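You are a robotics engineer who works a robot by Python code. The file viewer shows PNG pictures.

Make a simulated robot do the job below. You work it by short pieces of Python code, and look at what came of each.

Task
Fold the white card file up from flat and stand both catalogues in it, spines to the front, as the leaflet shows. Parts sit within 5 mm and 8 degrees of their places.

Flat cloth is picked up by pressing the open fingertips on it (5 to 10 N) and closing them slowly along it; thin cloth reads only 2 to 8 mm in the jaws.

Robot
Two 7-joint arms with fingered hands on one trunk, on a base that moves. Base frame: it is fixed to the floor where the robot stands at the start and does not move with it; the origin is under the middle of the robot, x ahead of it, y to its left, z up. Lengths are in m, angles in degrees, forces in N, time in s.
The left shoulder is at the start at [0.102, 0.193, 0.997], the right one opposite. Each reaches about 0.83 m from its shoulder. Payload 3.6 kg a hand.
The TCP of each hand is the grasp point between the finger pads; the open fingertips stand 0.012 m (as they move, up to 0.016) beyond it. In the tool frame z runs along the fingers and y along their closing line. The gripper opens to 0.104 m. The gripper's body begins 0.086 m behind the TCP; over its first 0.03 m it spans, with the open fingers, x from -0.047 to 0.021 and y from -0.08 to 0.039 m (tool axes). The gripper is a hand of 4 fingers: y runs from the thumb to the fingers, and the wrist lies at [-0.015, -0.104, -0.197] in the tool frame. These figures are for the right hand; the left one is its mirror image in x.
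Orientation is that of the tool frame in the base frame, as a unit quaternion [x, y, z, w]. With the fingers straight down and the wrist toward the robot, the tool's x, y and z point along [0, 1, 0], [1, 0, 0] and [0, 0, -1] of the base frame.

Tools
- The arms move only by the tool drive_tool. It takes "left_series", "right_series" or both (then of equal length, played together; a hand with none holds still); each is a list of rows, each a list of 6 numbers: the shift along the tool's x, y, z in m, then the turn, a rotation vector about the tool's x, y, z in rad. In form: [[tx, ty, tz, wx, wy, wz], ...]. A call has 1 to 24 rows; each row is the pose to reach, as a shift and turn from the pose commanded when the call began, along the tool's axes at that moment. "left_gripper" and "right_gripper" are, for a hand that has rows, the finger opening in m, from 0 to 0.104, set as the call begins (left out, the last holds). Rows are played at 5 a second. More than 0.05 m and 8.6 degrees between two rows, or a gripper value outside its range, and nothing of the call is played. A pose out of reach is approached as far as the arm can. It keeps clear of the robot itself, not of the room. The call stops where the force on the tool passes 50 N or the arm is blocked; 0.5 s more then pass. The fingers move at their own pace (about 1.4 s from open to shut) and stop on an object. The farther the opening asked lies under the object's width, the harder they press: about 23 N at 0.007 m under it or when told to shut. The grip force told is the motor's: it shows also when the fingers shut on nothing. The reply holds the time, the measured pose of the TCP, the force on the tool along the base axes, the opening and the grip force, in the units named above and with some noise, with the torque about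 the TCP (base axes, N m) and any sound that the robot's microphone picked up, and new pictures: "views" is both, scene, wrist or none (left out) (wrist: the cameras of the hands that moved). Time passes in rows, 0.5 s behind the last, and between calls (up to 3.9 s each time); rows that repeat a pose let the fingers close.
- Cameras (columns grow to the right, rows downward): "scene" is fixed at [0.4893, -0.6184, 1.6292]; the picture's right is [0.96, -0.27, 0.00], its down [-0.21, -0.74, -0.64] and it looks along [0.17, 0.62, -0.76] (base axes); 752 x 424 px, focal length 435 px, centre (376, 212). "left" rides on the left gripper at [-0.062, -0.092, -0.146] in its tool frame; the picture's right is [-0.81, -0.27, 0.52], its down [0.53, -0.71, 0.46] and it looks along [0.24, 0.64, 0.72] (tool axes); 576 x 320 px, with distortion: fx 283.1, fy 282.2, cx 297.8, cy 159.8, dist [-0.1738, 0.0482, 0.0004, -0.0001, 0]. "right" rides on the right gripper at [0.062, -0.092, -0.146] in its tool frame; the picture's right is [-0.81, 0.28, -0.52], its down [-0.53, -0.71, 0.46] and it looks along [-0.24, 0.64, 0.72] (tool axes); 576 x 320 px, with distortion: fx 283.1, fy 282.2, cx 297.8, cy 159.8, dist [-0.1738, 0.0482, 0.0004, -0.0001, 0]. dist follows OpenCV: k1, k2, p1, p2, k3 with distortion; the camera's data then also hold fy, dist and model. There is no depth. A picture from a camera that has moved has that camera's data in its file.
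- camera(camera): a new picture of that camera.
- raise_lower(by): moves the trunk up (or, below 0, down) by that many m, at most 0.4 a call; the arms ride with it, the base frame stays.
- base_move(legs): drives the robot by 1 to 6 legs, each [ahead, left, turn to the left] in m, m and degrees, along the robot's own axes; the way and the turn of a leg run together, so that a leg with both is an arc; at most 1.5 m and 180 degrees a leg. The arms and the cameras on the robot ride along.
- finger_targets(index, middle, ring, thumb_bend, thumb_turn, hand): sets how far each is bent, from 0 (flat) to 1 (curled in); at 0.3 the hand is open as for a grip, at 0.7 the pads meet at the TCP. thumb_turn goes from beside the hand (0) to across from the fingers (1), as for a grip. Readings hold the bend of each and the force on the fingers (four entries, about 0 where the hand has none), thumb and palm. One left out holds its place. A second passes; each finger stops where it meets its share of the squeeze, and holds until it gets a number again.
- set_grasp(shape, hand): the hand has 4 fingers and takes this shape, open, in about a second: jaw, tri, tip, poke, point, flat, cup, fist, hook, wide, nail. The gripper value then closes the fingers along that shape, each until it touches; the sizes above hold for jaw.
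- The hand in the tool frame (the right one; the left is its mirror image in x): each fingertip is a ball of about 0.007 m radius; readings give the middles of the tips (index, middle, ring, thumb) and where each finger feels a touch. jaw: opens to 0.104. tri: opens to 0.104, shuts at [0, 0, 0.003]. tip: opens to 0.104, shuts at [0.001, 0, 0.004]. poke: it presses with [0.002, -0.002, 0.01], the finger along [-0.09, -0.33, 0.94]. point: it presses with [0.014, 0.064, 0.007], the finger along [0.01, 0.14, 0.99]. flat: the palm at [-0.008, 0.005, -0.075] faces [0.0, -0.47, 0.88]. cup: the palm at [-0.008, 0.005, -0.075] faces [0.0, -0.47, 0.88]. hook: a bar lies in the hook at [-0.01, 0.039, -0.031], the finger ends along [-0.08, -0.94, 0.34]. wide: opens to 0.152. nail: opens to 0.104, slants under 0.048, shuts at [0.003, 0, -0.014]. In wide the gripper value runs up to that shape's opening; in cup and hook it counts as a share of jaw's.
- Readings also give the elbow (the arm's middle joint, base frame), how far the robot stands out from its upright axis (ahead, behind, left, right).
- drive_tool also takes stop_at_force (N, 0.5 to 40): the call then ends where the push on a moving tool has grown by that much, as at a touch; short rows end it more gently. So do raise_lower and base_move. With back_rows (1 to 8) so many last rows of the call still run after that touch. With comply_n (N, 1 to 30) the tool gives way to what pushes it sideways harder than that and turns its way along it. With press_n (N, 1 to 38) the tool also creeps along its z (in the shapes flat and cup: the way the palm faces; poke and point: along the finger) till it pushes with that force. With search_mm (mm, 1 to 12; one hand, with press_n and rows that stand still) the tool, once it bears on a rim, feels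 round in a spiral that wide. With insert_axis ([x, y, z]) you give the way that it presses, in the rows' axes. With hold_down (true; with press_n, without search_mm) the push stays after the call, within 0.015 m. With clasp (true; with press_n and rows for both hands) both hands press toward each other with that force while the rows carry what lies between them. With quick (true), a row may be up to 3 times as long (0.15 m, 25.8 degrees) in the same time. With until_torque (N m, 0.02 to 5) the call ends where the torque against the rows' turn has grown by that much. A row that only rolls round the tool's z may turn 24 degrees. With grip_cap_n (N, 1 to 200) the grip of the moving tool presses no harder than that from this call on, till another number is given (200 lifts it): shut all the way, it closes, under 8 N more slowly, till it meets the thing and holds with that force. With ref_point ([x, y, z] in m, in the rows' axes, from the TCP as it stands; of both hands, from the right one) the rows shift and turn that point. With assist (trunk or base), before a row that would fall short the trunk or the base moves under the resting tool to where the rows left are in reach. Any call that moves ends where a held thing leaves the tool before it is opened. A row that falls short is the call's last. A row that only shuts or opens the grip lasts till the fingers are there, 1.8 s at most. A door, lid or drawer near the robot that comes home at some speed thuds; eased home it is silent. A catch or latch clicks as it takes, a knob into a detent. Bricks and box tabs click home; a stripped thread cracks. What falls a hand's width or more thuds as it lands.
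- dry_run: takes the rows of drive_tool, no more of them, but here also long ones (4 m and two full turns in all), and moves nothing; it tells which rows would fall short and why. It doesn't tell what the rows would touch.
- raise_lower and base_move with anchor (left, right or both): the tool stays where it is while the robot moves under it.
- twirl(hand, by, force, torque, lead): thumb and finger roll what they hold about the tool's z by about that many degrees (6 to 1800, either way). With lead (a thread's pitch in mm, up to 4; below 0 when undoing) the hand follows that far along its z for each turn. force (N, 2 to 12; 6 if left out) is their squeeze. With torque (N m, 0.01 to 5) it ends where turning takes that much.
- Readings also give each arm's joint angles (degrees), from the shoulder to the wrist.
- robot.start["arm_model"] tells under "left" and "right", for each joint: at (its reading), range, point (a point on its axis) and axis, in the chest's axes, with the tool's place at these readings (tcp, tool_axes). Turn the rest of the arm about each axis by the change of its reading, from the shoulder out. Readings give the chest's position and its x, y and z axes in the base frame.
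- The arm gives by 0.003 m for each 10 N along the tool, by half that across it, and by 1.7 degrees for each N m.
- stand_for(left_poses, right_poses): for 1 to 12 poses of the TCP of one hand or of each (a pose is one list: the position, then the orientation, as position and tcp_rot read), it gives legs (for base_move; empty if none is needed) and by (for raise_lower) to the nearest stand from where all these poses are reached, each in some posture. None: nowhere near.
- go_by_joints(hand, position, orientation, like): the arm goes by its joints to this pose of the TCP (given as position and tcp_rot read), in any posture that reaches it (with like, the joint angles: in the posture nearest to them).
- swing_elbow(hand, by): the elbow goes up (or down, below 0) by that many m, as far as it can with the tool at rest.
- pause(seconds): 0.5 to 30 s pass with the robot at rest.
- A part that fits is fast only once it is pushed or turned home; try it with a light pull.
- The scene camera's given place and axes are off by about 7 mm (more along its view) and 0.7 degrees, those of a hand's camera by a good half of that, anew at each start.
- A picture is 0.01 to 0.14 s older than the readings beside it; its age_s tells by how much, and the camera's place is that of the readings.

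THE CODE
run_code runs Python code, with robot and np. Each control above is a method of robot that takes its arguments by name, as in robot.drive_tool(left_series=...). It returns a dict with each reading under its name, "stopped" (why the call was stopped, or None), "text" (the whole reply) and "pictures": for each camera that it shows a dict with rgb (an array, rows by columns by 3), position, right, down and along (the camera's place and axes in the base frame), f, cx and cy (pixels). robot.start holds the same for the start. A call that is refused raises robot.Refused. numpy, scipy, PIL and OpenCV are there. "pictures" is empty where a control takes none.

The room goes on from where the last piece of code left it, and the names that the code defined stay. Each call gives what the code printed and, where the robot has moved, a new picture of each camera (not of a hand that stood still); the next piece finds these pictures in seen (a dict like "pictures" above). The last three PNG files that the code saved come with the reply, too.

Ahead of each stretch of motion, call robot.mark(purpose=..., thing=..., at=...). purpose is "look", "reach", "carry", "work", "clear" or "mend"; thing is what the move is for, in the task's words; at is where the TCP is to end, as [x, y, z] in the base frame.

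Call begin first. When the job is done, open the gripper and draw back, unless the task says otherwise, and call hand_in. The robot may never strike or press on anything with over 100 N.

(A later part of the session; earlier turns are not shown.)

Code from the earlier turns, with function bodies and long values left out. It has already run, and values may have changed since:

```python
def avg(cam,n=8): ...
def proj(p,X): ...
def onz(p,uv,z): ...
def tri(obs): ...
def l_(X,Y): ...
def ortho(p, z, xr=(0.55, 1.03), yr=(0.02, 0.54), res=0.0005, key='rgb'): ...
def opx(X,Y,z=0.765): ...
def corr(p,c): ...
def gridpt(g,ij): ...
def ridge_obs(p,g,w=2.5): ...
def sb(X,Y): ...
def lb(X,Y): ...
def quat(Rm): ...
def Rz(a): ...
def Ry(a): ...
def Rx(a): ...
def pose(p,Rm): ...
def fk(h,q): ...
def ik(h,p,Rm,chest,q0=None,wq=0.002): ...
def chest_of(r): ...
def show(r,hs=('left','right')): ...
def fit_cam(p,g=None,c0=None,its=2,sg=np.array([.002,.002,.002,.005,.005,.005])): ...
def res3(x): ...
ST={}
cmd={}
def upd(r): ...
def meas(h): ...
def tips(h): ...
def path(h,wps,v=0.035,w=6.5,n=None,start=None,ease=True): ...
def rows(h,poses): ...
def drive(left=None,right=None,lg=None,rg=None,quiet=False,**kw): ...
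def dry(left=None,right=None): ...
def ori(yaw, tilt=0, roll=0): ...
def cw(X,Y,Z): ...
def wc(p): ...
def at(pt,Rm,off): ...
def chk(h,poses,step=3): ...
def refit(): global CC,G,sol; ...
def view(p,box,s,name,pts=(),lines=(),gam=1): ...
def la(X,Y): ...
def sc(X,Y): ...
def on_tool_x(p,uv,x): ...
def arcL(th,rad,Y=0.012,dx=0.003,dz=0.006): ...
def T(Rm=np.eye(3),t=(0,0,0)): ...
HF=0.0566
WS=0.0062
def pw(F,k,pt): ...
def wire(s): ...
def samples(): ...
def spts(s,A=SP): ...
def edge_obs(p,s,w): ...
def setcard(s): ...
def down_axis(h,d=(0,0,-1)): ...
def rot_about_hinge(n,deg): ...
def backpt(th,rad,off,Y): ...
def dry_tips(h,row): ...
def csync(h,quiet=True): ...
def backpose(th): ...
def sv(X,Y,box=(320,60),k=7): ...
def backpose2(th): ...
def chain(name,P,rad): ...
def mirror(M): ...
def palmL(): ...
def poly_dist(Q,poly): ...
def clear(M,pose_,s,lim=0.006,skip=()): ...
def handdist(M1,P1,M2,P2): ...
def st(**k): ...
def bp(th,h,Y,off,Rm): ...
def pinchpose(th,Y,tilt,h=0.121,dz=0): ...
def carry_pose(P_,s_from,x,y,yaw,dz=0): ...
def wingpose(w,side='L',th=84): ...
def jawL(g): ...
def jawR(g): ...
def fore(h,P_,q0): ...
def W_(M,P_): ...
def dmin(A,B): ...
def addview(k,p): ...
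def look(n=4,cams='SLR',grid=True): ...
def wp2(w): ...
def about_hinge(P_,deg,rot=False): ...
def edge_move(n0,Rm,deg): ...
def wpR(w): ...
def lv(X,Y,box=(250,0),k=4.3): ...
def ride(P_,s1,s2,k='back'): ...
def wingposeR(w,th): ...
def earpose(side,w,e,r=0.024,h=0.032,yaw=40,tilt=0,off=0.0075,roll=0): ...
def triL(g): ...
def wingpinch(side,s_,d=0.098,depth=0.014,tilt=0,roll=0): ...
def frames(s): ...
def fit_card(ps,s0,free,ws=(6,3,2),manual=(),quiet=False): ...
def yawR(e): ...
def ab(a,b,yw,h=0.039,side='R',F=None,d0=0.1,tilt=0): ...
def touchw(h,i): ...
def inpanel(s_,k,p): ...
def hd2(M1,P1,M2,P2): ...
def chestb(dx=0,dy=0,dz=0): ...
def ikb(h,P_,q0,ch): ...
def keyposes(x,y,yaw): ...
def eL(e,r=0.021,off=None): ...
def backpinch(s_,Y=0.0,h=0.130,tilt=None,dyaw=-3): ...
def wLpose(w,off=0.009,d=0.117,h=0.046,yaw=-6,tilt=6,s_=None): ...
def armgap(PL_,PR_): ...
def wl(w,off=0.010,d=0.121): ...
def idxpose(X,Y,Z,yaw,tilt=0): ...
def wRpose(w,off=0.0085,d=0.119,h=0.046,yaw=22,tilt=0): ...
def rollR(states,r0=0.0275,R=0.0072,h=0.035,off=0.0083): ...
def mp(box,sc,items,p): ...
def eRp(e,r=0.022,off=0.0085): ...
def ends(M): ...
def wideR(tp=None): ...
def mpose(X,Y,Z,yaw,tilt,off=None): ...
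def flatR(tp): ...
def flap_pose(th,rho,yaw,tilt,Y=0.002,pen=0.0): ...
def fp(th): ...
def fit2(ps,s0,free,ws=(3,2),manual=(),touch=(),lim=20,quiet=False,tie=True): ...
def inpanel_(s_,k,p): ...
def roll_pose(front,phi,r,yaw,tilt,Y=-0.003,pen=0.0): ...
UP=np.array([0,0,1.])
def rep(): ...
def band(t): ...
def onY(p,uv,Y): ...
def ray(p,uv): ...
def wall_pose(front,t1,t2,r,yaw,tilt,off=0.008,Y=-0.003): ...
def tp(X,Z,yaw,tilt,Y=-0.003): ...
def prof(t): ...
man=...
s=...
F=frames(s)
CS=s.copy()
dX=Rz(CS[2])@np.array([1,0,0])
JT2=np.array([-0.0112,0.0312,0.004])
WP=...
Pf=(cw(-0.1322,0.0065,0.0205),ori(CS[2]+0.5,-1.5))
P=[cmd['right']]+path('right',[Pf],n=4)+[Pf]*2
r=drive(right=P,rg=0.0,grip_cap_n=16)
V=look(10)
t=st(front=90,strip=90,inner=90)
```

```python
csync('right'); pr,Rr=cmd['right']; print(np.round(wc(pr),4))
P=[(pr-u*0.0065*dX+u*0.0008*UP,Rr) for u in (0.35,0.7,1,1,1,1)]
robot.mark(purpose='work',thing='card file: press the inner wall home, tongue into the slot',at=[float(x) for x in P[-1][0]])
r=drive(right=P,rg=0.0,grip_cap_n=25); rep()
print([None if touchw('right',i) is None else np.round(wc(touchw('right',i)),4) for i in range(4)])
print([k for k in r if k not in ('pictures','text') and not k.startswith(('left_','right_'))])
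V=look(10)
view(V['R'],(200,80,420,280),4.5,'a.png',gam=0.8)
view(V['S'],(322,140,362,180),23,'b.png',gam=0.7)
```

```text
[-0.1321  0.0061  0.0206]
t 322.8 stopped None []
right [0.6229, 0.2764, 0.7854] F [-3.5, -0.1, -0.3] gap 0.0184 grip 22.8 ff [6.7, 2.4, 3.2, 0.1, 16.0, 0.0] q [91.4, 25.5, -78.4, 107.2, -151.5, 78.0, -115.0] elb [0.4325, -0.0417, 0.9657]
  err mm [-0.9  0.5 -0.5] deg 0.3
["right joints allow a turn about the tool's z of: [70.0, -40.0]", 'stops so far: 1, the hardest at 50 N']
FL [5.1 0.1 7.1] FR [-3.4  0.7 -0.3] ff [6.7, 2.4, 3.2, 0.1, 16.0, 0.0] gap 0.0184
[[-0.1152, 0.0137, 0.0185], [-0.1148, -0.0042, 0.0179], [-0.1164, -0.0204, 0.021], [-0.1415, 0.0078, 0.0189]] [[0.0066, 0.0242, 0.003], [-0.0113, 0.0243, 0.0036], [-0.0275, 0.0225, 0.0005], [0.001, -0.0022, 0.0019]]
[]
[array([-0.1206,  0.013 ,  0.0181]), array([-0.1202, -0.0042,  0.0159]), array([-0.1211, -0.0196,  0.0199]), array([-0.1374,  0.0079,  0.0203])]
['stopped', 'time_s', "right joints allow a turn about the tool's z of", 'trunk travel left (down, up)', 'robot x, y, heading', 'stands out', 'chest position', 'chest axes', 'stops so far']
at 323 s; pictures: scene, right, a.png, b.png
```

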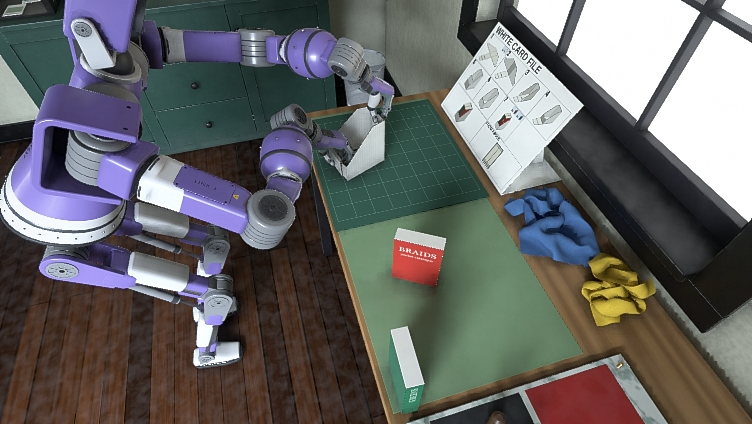

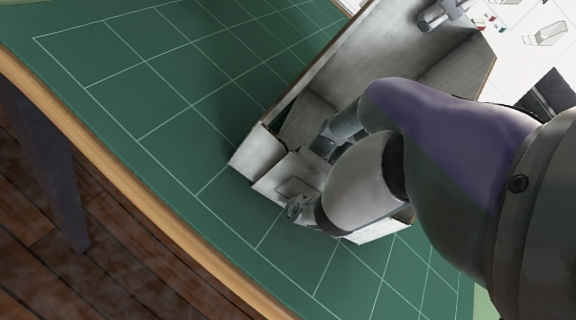

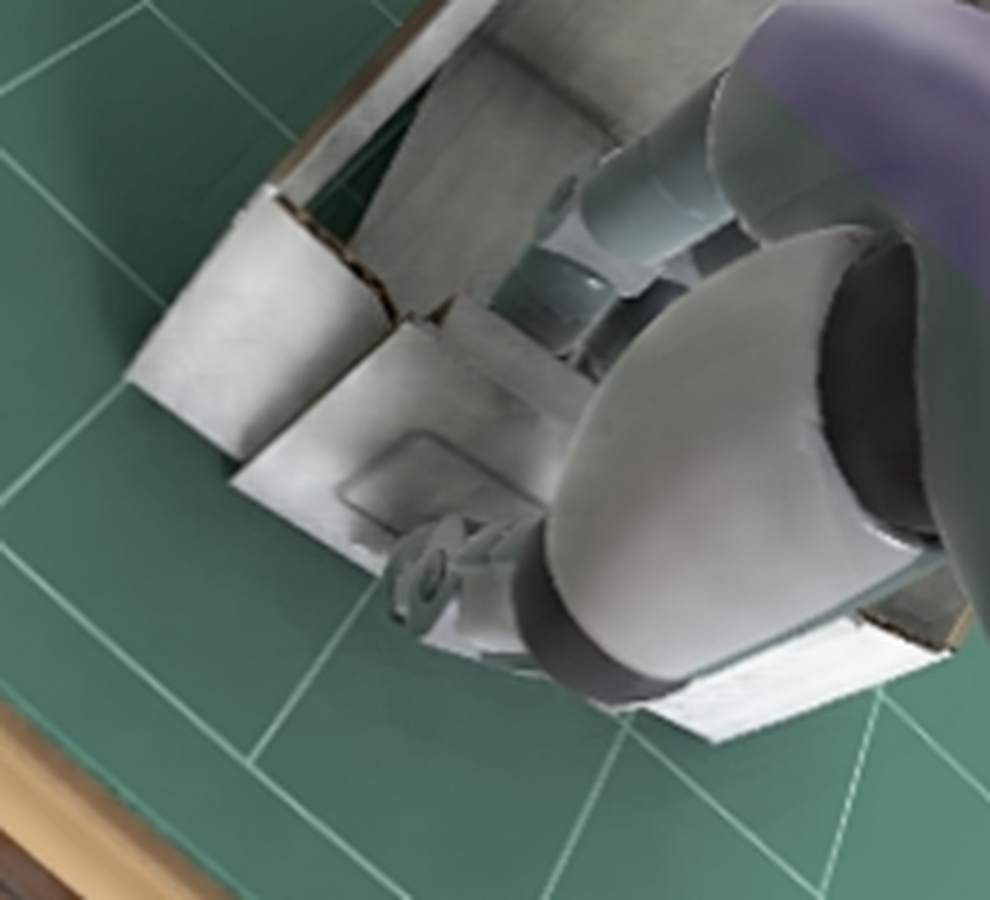

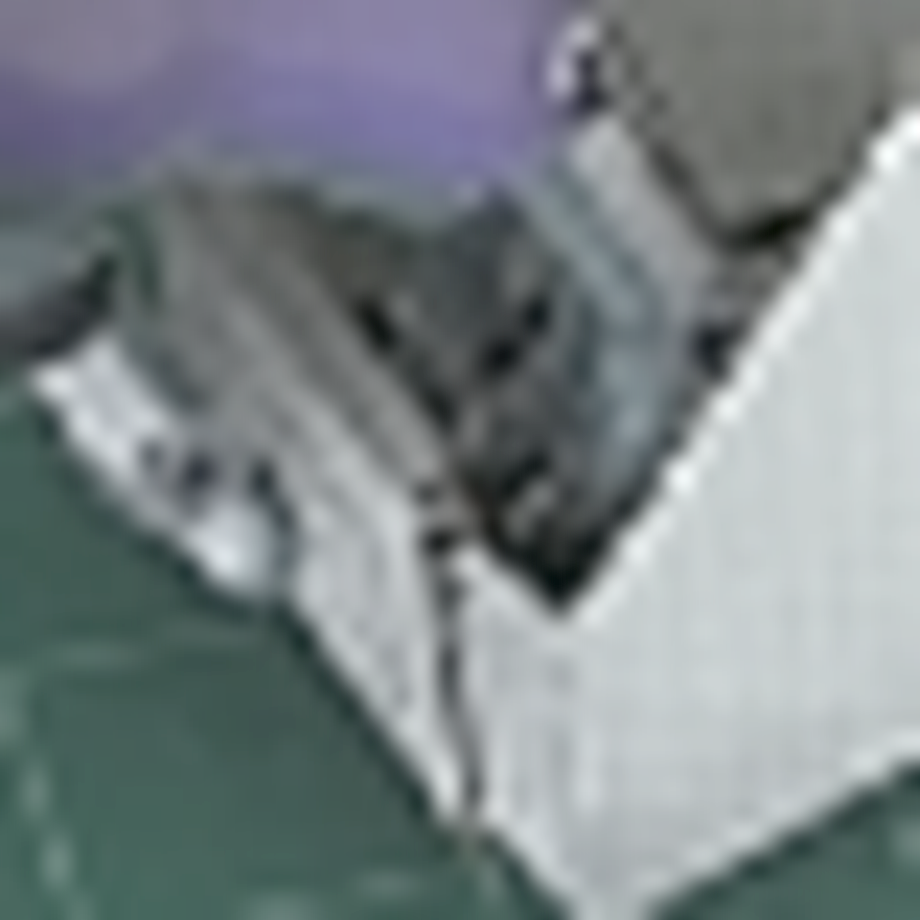

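```python
csync('right'); csync('left'); pr,Rr=cmd['right']; pl,Rl=cmd['left']
us=(0.25,0.5,0.75,1,1,1)
P=[(pr-u*0.0055*dX+u*0.0005*UP,ori(CS[2]+0.5,-1.5-3.5*u)) for u in us]
L_=[(pl-min(1,2*u)*0.002*UP,Rl) for u in us]
robot.mark(purpose='work',thing='card file: press the inner wall home, tongue into the slot',at=[float(x) for x in P[-1][0]])
r=drive(right=P,left=L_); rep()
print([None if touchw('right',i) is None else np.round(wc(touchw('right',i)),4) for i in range(4)])
print([(k,r[k]) for k in r if k not in ('pictures','text') and not k.startswith(('left_','right_','chest','trunk','robot','stands','left j','right j'))])
V=look(10)
view(V['R'],(200,80,420,280),4.5,'a.png',gam=0.8)
view(V['S'],(322,140,362,180),23,'b.png',gam=0.7)
```

```text
t 324.1 stopped None []
left [0.7598, 0.3022, 0.8907] F [4.1, 1.3, 10.9] gap 0.0 grip 22.8 ff [15.5, 11.6, 0.0, 0.0, 21.3, 0.0] q [106.6, 11.7, -65.8, 69.8, 37.4, -93.8, 70.7] elb [0.4795, 0.4913, 1.0384]
right [0.6178, 0.275, 0.7854] F [-1.4, 0.3, 0.5] gap 0.0131 grip 23.3 ff [8.1, 2.8, 4.4, 0.0, 16.9, 0.0] q [90.2, 26.9, -79.2, 110.1, -155.9, 77.5, -112.9] elb [0.4289, -0.0502, 0.9604]
  err mm [1.9 0.2 7.4] deg 0.9
  err mm [-1.2 -0.3 -1.7] deg 0.6
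["left joints allow a turn about the tool's z of: [100.0, -40.0]", "right joints allow a turn about the tool's z of: [80.0, -50.0]", 'stops so far: 1, the hardest at 50 N']
FL [ 4.3  0.3 10.9] FR [-1.3  0.6  0.5] ff [8.1, 2.8, 4.4, 0.0, 16.9, 0.0] gap 0.0131
[[-0.1236, 0.0131, 0.0195], [-0.1217, -0.0043, 0.0205], [-0.1233, -0.0202, 0.0233], [-0.1431, 0.0075, 0.0193]] [[0.0062, 0.021, 0.0031], [-0.0113, 0.0227, 0.0022], [-0.0271, 0.0211, -0.0007], [0.0008, 0.0014, 0.0017]]
[]
[array([-0.1282,  0.0134,  0.0194]), array([-0.1282, -0.0036,  0.0195]), array([-0.1283, -0.0198,  0.023 ]), array([-0.1373,  0.0079,  0.0191])]
[('stopped', None), ('time_s', 324.1), ('stops so far', '1, the hardest at 50 N')]
at 324 s; pictures: scene, right, a.png, b.png
```

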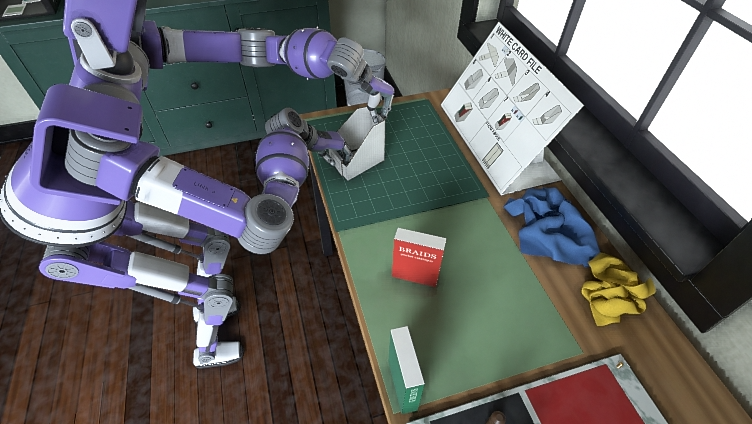

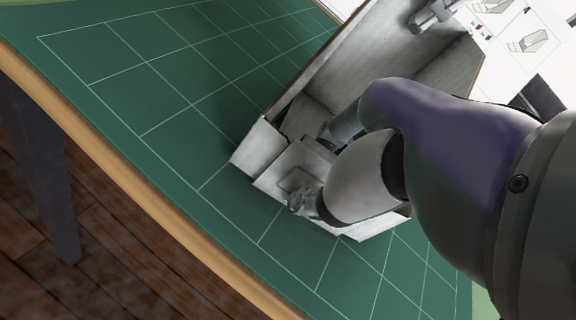

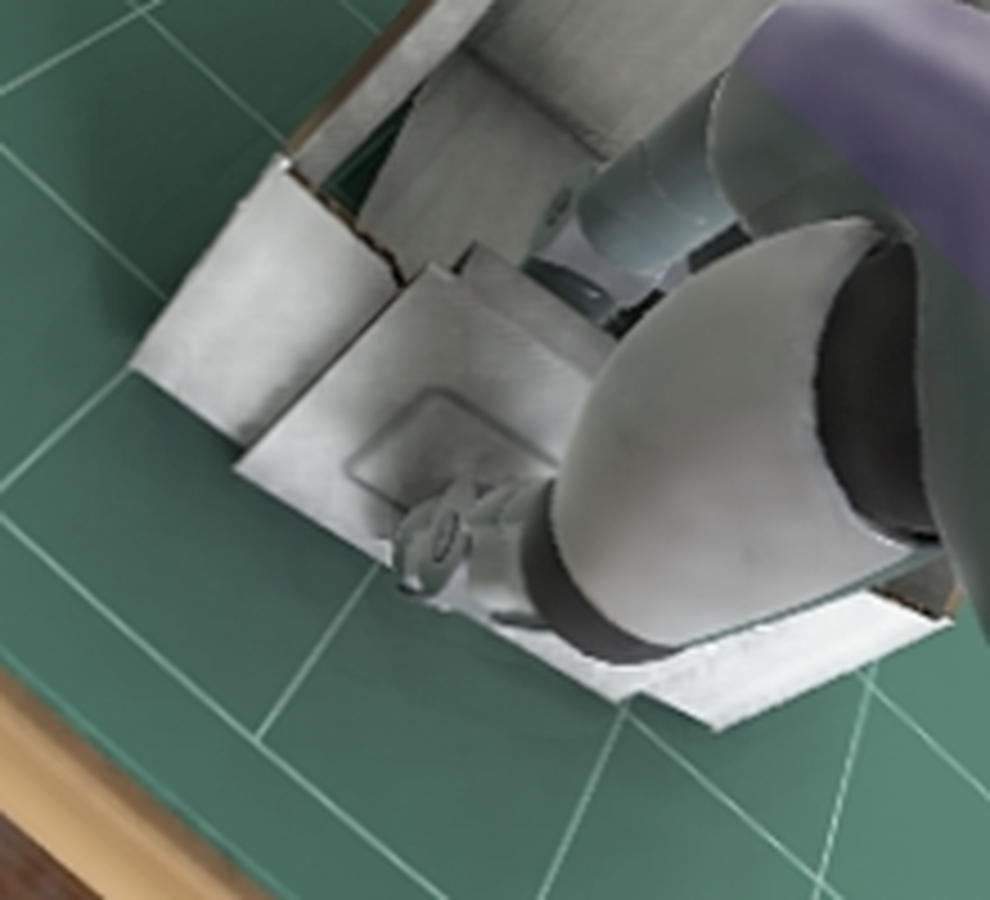

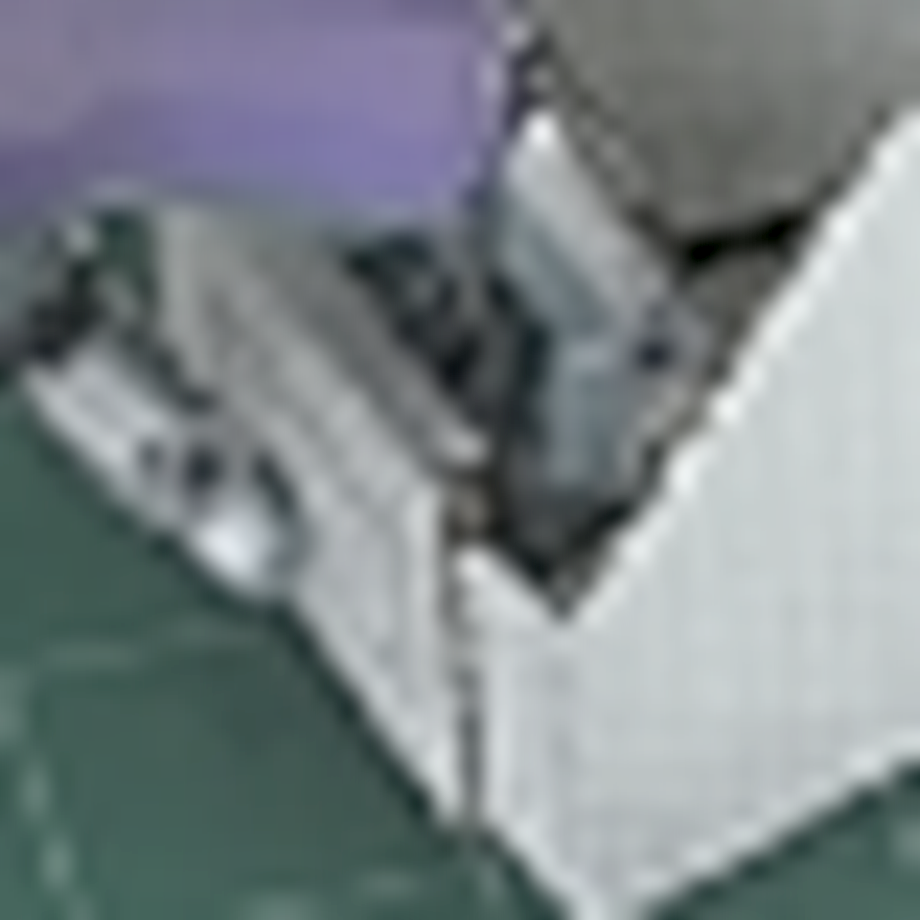

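```python
csync('right'); pr,Rr=cmd['right']
TH=np.array([0.0008,0.008,0.002]); th0=pr+Rr@TH
us=(0.2,0.4,0.6,0.8,1,1,1)
P=[at(th0-0.0035*u*UP,ori(CS[2]+0.5,-5+8*u),TH) for u in us]
print(armgap(meas('left'),P[-1]))
robot.mark(purpose='work',thing='card file: press the inner wall down, tongue into the slot',at=[float(x) for x in P[-1][0]])
r=drive(right=P,stop_at_force=15); rep()
print([None if touchw('right',i) is None else np.round(wc(touchw('right',i)),4) for i in range(4)])
print([(k,r[k]) for k in r if k not in ('pictures','text') and not k.startswith(('left_','right_','chest','trunk','robot','stands','left j','right j'))])
V=look(10)
view(V['R'],(200,80,420,280),4.5,'a.png',gam=0.8)
view(V['S'],(322,140,362,180),23,'b.png',gam=0.7)
```

```text
27
t 326.0 stopped None []
right [0.6194, 0.2757, 0.7848] F [-2.9, -1.5, 3.1] gap 0.013 grip 23.1 ff [8.3, 2.7, 3.4, 0.0, 18.0, 0.1] q [92.6, 24.3, -77.7, 104.9, -146.2, 79.7, -117.1] elb [0.4371, -0.0353, 0.9715]
  err mm [0.4 0.4 0.3] deg 0.3
["right joints allow a turn about the tool's z of: [60.0, -40.0]", 'stops so far: 1, the hardest at 50 N']
FL [ 6.  -1.2  9.9] FR [-3.2 -0.8  3.1] ff [8.3, 2.7, 3.4, 0.0, 18.0, 0.1] gap 0.013
[[-0.1231, 0.0137, 0.0169], [-0.1217, -0.0033, 0.0158], [-0.1228, -0.0191, 0.0204], [-0.1405, 0.0079, 0.018]] [[0.0065, 0.02, 0.0024], [-0.0105, 0.0213, 0.0035], [-0.0263, 0.0197, -0.0011], [0.0009, 0.0025, 0.0022]]
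[]
[array([-0.1273,  0.0135,  0.0163]), array([-0.1263, -0.0039,  0.0161]), array([-0.1274, -0.0195,  0.0204]), array([-0.1371,  0.0082,  0.0194])]
[('stopped', None), ('time_s', 326.0), ('stops so far', '1, the hardest at 50 N')]
at 326 s; pictures: scene, right, a.png, b.png
```

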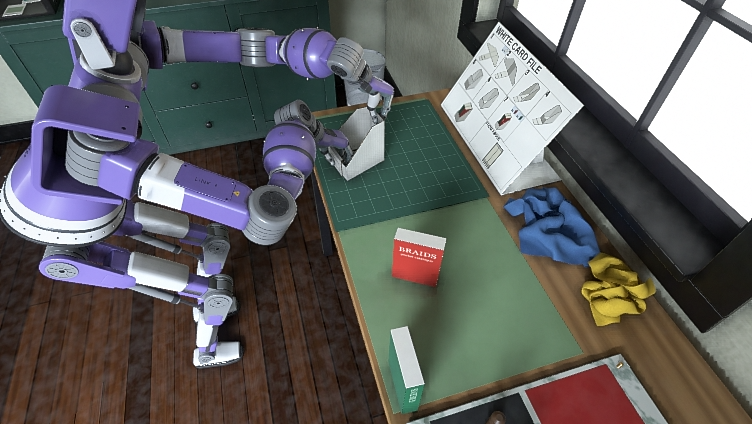

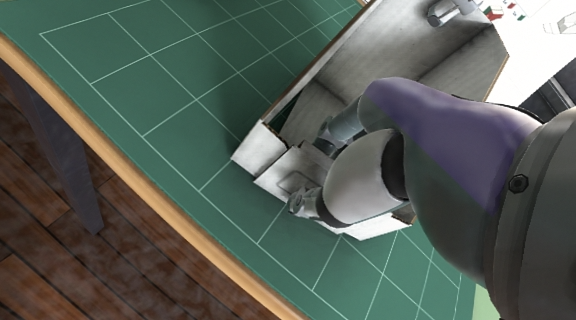

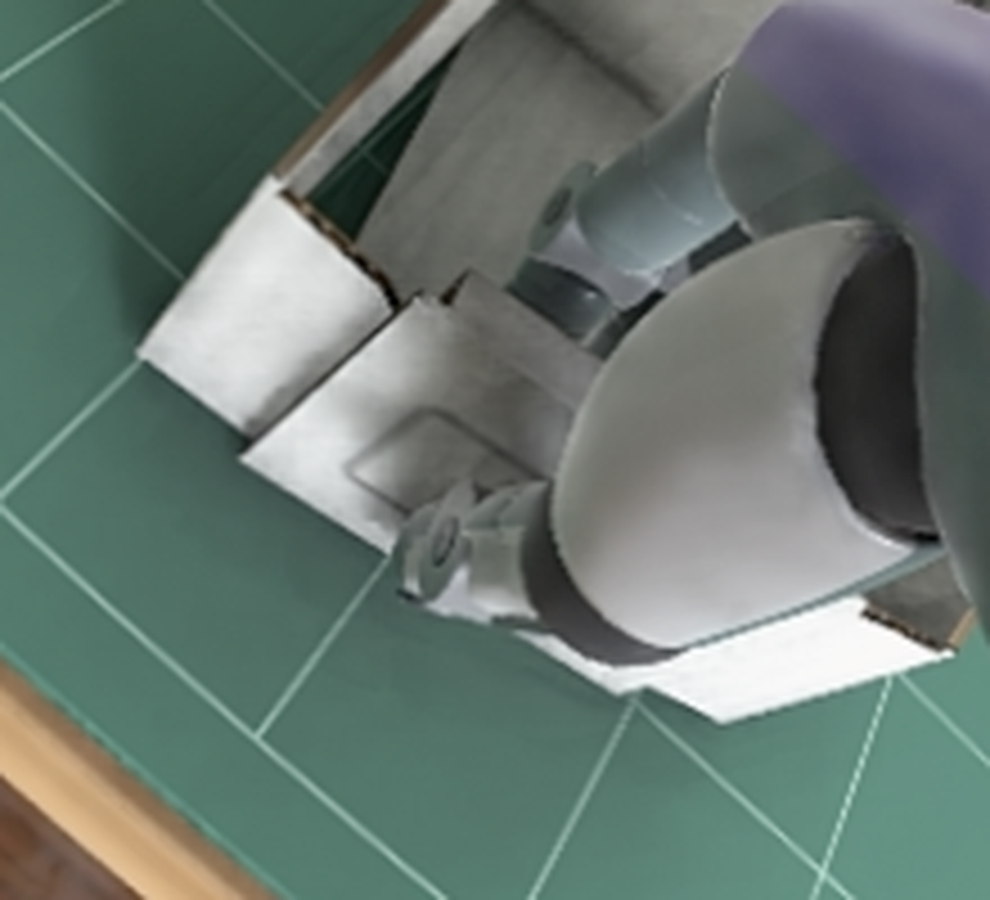

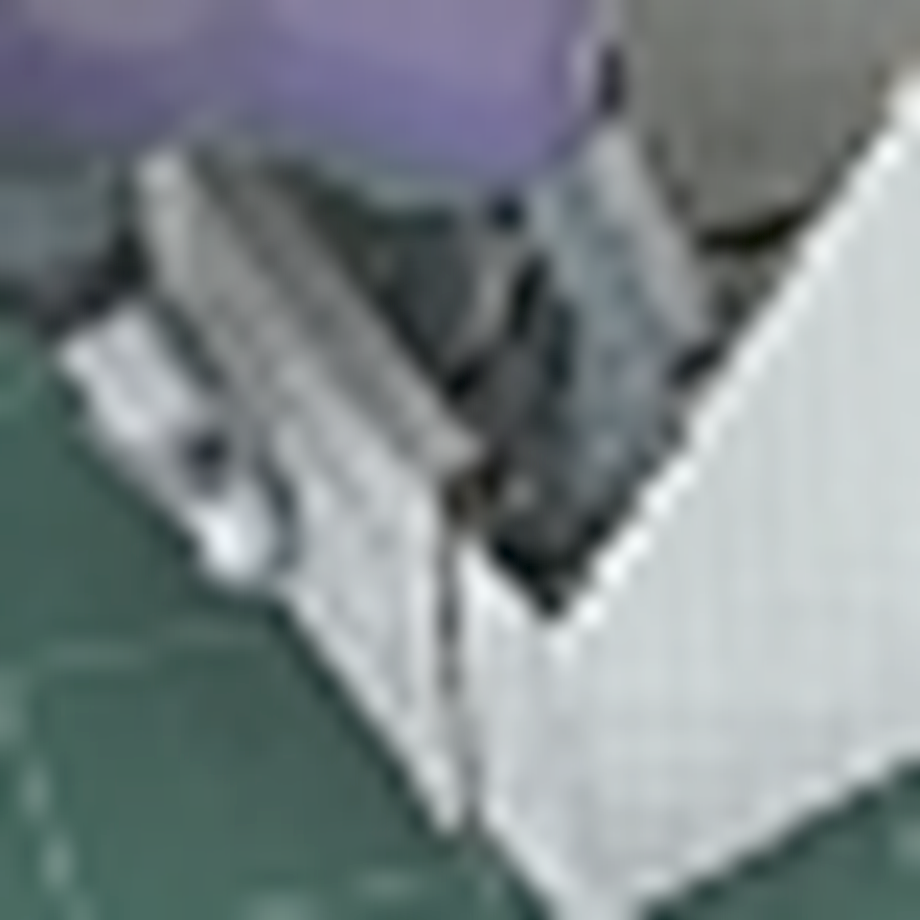

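```python
V=look(16)
print(r['text'])
view(V['R'],(270,125,340,180),15,'a.png',gam=0.7)
view(V['R'],(325,195,420,250),11,'b.png',gam=2.0)
view(V['L'],(200,180,480,320),4,'c.png',gam=0.7)
```

```text
time_s: 326.0
left_position: [0.7595, 0.3025, 0.8912]
left_tcp_rot: [0.55, 0.834, -0.04, -0.021]
left_ft_force: [6.1, 0.3, 9.9]
left_mean force: [4.89, 1.03, 9.82]
left_ft_torque: [0.0, -0.08, -0.02]
left_finger_gap: 0.0
left_gripper_force: 22.7
left_shape: tri
left_bend: [0.7, 0.7, 1.0, 0.69, 1.0]
left_finger forces: [15.1, 12.4, 0.0, 0.0, 21.3, 0.0]
left_fingertips: [[-0.0083, 0.0033, 0.0042], [0.0099, 0.0074, 0.0036], [0.0244, -0.0048, -0.0653], [0.0002, -0.0076, 0.0015]]
left_touch: [[-0.0079, -0.0008, 0.0052], [0.0102, 0.0023, 0.0041], -, [-0.0008, -0.0033, 0.0029]]
left_joint angles: [106.6, 11.7, -65.8, 69.8, 37.4, -93.8, 70.7]
left_elbow: [0.4795, 0.4913, 1.0384]
right_position: [0.6194, 0.2757, 0.7848]
right_tcp_rot: [0.612, 0.79, -0.02, -0.015]
right_ft_force: [-2.9, -1.5, 3.1]
right_mean force: [-3.21, -1.28, 2.84]
right_ft_torque: [0.01, -0.06, 0.04]
right_finger_gap: 0.013
right_gripper_force: 23.1
right_shape: jaw
right_bend: [0.61, 0.6, 0.61, 0.7, 1.0]
right_finger forces: [8.3, 2.7, 3.4, 0.0, 18.0, 0.1]
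right_fingertips: [[0.0065, 0.02, 0.0024], [-0.0105, 0.0213, 0.0035], [-0.0263, 0.0197, -0.0011], [0.0009, 0.0025, 0.0022]]
right_touch: [[0.0064, 0.0159, 0.0032], [-0.0111, 0.0167, 0.0034], [-0.0266, 0.0151, -0.0008], [0.0012, 0.0059, 0.0006]]
right_joint angles: [92.6, 24.3, -77.7, 104.9, -146.2, 79.7, -117.1]
right_elbow: [0.4371, -0.0353, 0.9715]
right joints allow a turn about the tool's z of: [60.0, -40.0]
trunk travel left (down, up): [-0.342, 0.194]
robot x, y, heading: [0.0922, 0.2596, -0.1]
stands out: [0.711, 0.276, 0.307, 0.358]
chest position: [0.161, 0.2615, 1.1207]
chest axes: [[0.8479, -0.0003, -0.5302], [0.0004, 1.0, 0.0001], [0.5302, -0.0003, 0.8479]]
stops so far: 1, the hardest at 50 N
at 326 s; pictures: a.png, b.png, c.png
```

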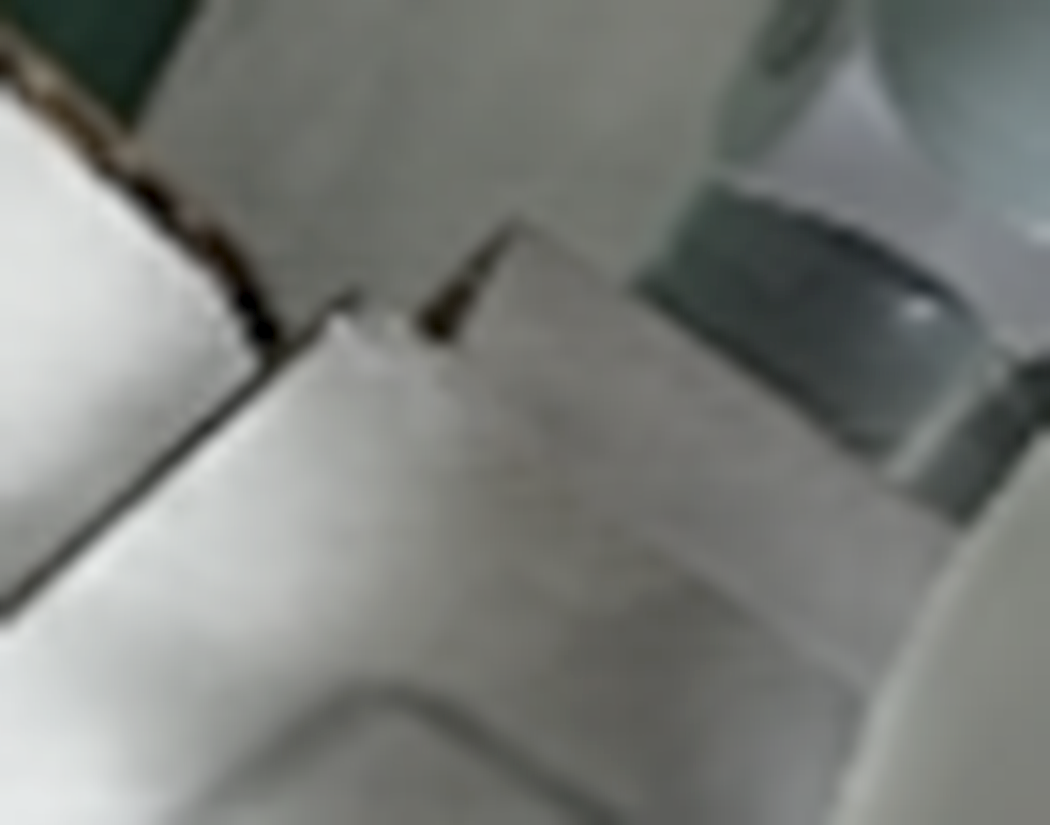

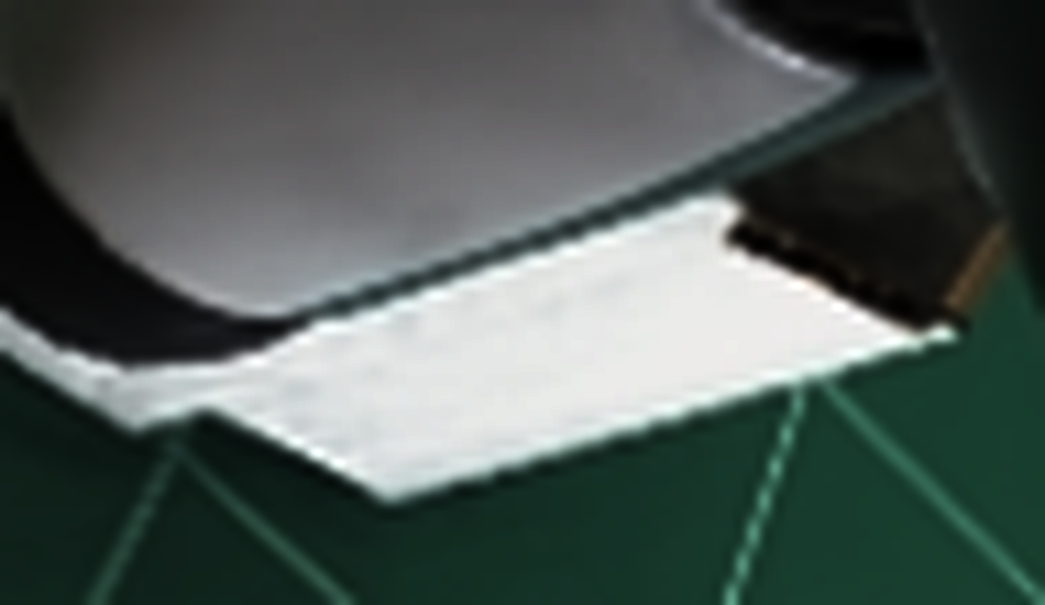

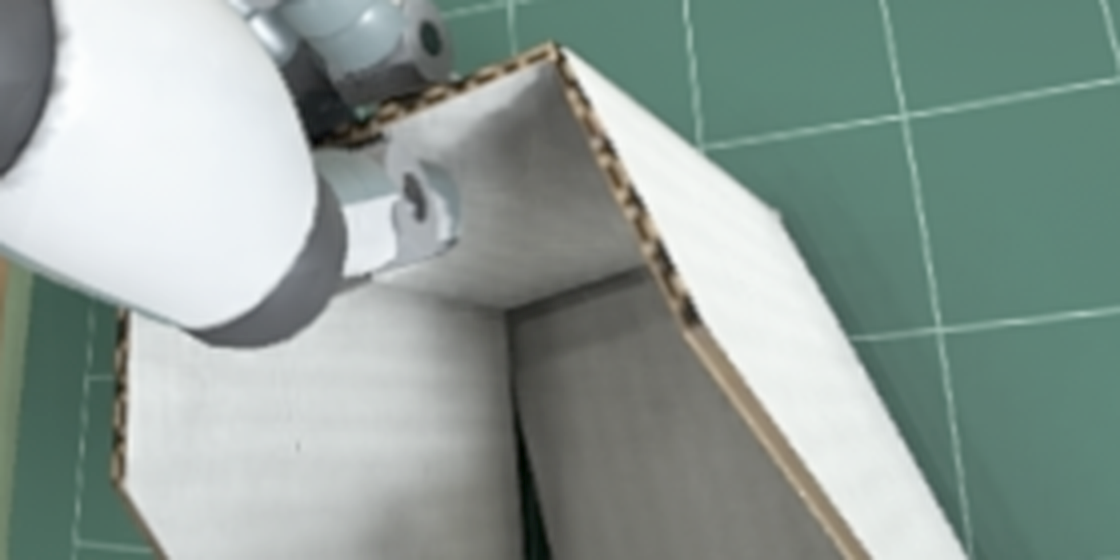

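```python
import inspect
V=look(3)
print(CS)
from PIL import Image
Image.fromarray(V['S']['rgb']).save('/tmp/S.png')
Image.fromarray(V['L']['rgb']).resize((1152,640),Image.LANCZOS).save('/tmp/L.png')
Image.fromarray(V['R']['rgb']).resize((1152,640),Image.LANCZOS).save('/tmp/R.png')
```

```text
[7.59888554e-01 3.02826671e-01 1.37054011e+01 9.01609034e+01
 7.96288061e+01 8.01050137e+01 9.38674289e+01 8.86139766e+01
 7.16231964e+01 7.06301265e+01 6.71956901e+01 3.38802648e-03
 0.00000000e+00 0.00000000e+00]
at 326 s; pictures: S.png, L.png, R.png
```

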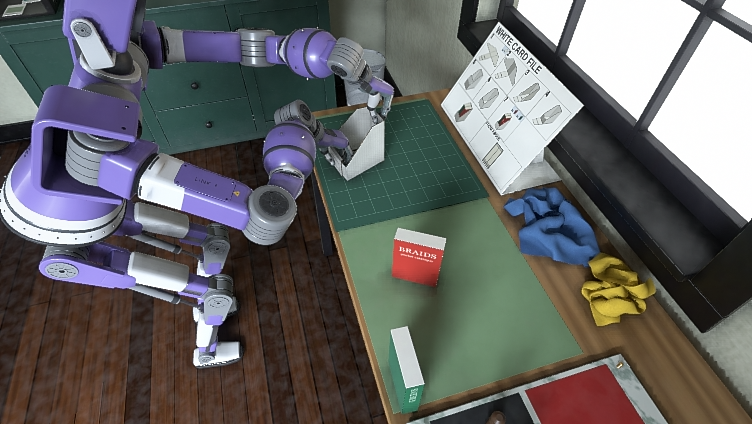

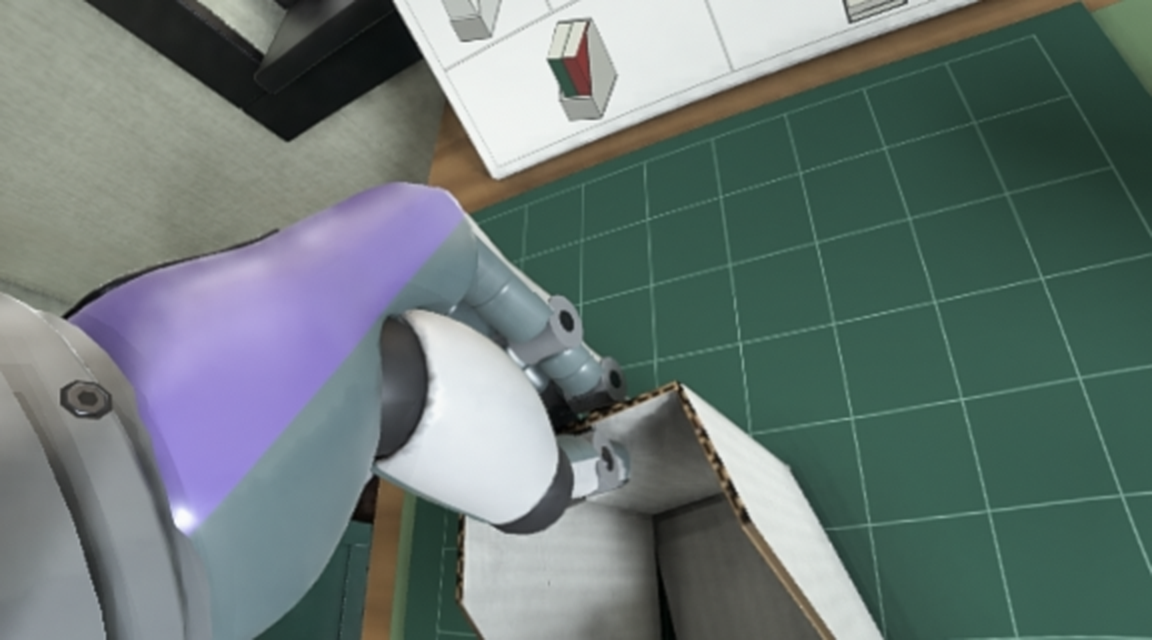

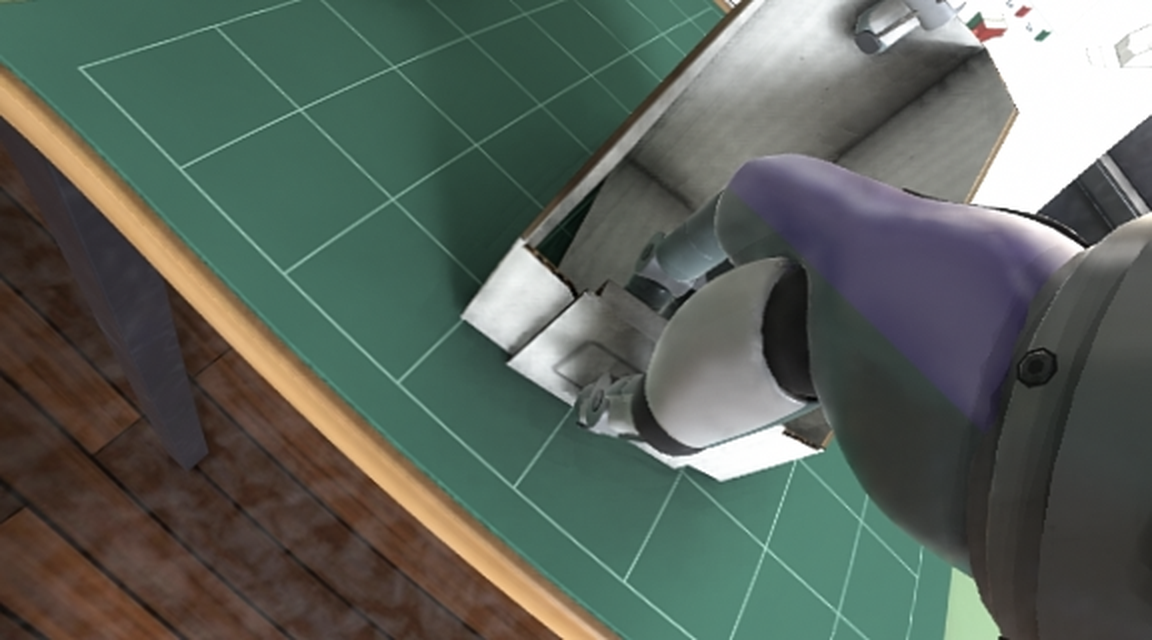

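```python
V=look(8)
print(V['R'].keys(), V['R']['rgb'].shape)
view(V['R'],(220,105,340,215),9,'/tmp/a.png',gam=0.8)
view(V['S'],(305,95,400,190),10,'/tmp/b.png',gam=1.0)
print({k:(v if not isinstance(v,(dict,)) else '...') for k,v in ST.items() if k not in('pictures','text')})
```

```text
dict_keys(['position', 'right', 'down', 'along', 'f', 'cx', 'cy', 'fy', 'dist', 'model', 'age_s', 'rgb', 'raw']) (320, 576, 3)
{'stopped': None, 'time_s': 326.0, 'left_position': [0.7595, 0.3025, 0.8912], 'left_tcp_rot': [0.55, 0.834, -0.04, -0.021], 'left_ft_force': [6.1, 0.3, 9.9], 'left_ft_torque': [0.0, -0.08, -0.02], 'left_finger_gap': 0.0, 'left_gripper_force': 22.7, 'left_shape': 'tri', 'left_bend': [0.7, 0.7, 1.0, 0.69, 1.0], 'left_finger forces': [15.1, 12.4, 0.0, 0.0, 21.3, 0.0], 'left_fingertips': [[-0.0083, 0.0033, 0.0042], [0.0099, 0.0074, 0.0036], [0.0244, -0.0048, -0.0653], [0.0002, -0.0076, 0.0015]], 'left_joint angles': [106.6, 11.7, -65.8, 69.8, 37.4, -93.8, 70.7], 'left_elbow': [0.4795, 0.4913, 1.0384], 'right_position': [0.6194, 0.2757, 0.7848], 'right_tcp_rot': [0.612, 0.79, -0.02, -0.015], 'right_ft_force': [-2.9, -1.5, 3.1], 'right_ft_torque': [0.01, -0.06, 0.04], 'right_finger_gap': 0.013, 'right_gripper_force': 23.1, 'right_shape': 'jaw', 'right_bend': [0.61, 0.6, 0.61, 0.7, 1.0], 'right_finger forces': [8.3, 2.7, 3.4, 0.0, 18.0, 0.1], 'right_fingertips': [[0.0065, 0.02, 0.0024], [-0.0105, 0.0213, 0.0035], [-0.0263, 0.0197, -0.0011], [0.0009, 0.0025, 0.0022]], 'right_joint angles': [92.6, 24.3, -77.7, 104.9, -146.2, 79.7, -117.1], 'right_elbow': [0.4371, -0.0353, 0.9715], 'trunk travel left (down, up)': [-0.342, 0.194], 'robot x, y, heading': [0.0922, 0.2596, -0.1], 'stands out': [0.711, 0.276, 0.307, 0.358], 'chest position': [0.161, 0.2615, 1.1207], 'chest axes':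 [[0.8479, -0.0003, -0.5302], [0.0004, 1.0, 0.0001], [0.5302, -0.0003, 0.8479]], "left joints allow a turn about the tool's z of": [100.0, -40.0], "right joints allow a turn about the tool's z of": [60.0, -40.0], 'right_touch': [[0.0064, 0.0159, 0.0032], [-0.0111, 0.0167, 0.0034], [-0.0266, 0.0151, -0.0008], [0.0012, 0.0059, 0.0006]], 'stopped in row 8 (right hand)': "the force on the tool changed by as much as was asked; the commanded pose now lies on the row's line, as far along as the tool got", 'left_touch': [[-0.0079, -0.0008, 0.0052], [0.0102, 0.0023, 0.0041], None, [-0.0008, -0.0033, 0.0029]], 'stopped in row 6 (left hand)': "the force on the tool changed by as much as was asked; the commanded pose now lies on the row's line, as far along as the tool got", 'stopped in row 5 (left hand)': "the force on the tool changed by as much as was asked; the commanded pose now lies on the row's line, as far along as the tool got", 'left_mean force': [4.89, 1.03, 9.82], 'right_mean force': [-3.21, -1.28, 2.84], 'right_still pressing with': 9, 'taken': '', 'stops so far': '1, the hardest at 50 N', 'stopped in row 19 (left hand)': 'the force on the tool passed its limit at 50 N (the readings are from after the stop); the commanded pose is now the measured one', 'left_still pressing with': 3.5, 'left hand out of reach, approached as far as the arm can': 'row 10 (row 10: the arm is stretched; short by 0.004 m and 3.0 degrees)', 'stopped in row 12 (right hand)': 'the held thing left the tool; the commanded pose is now the measured one'}
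at 326 s; pictures: a.png, b.png
```

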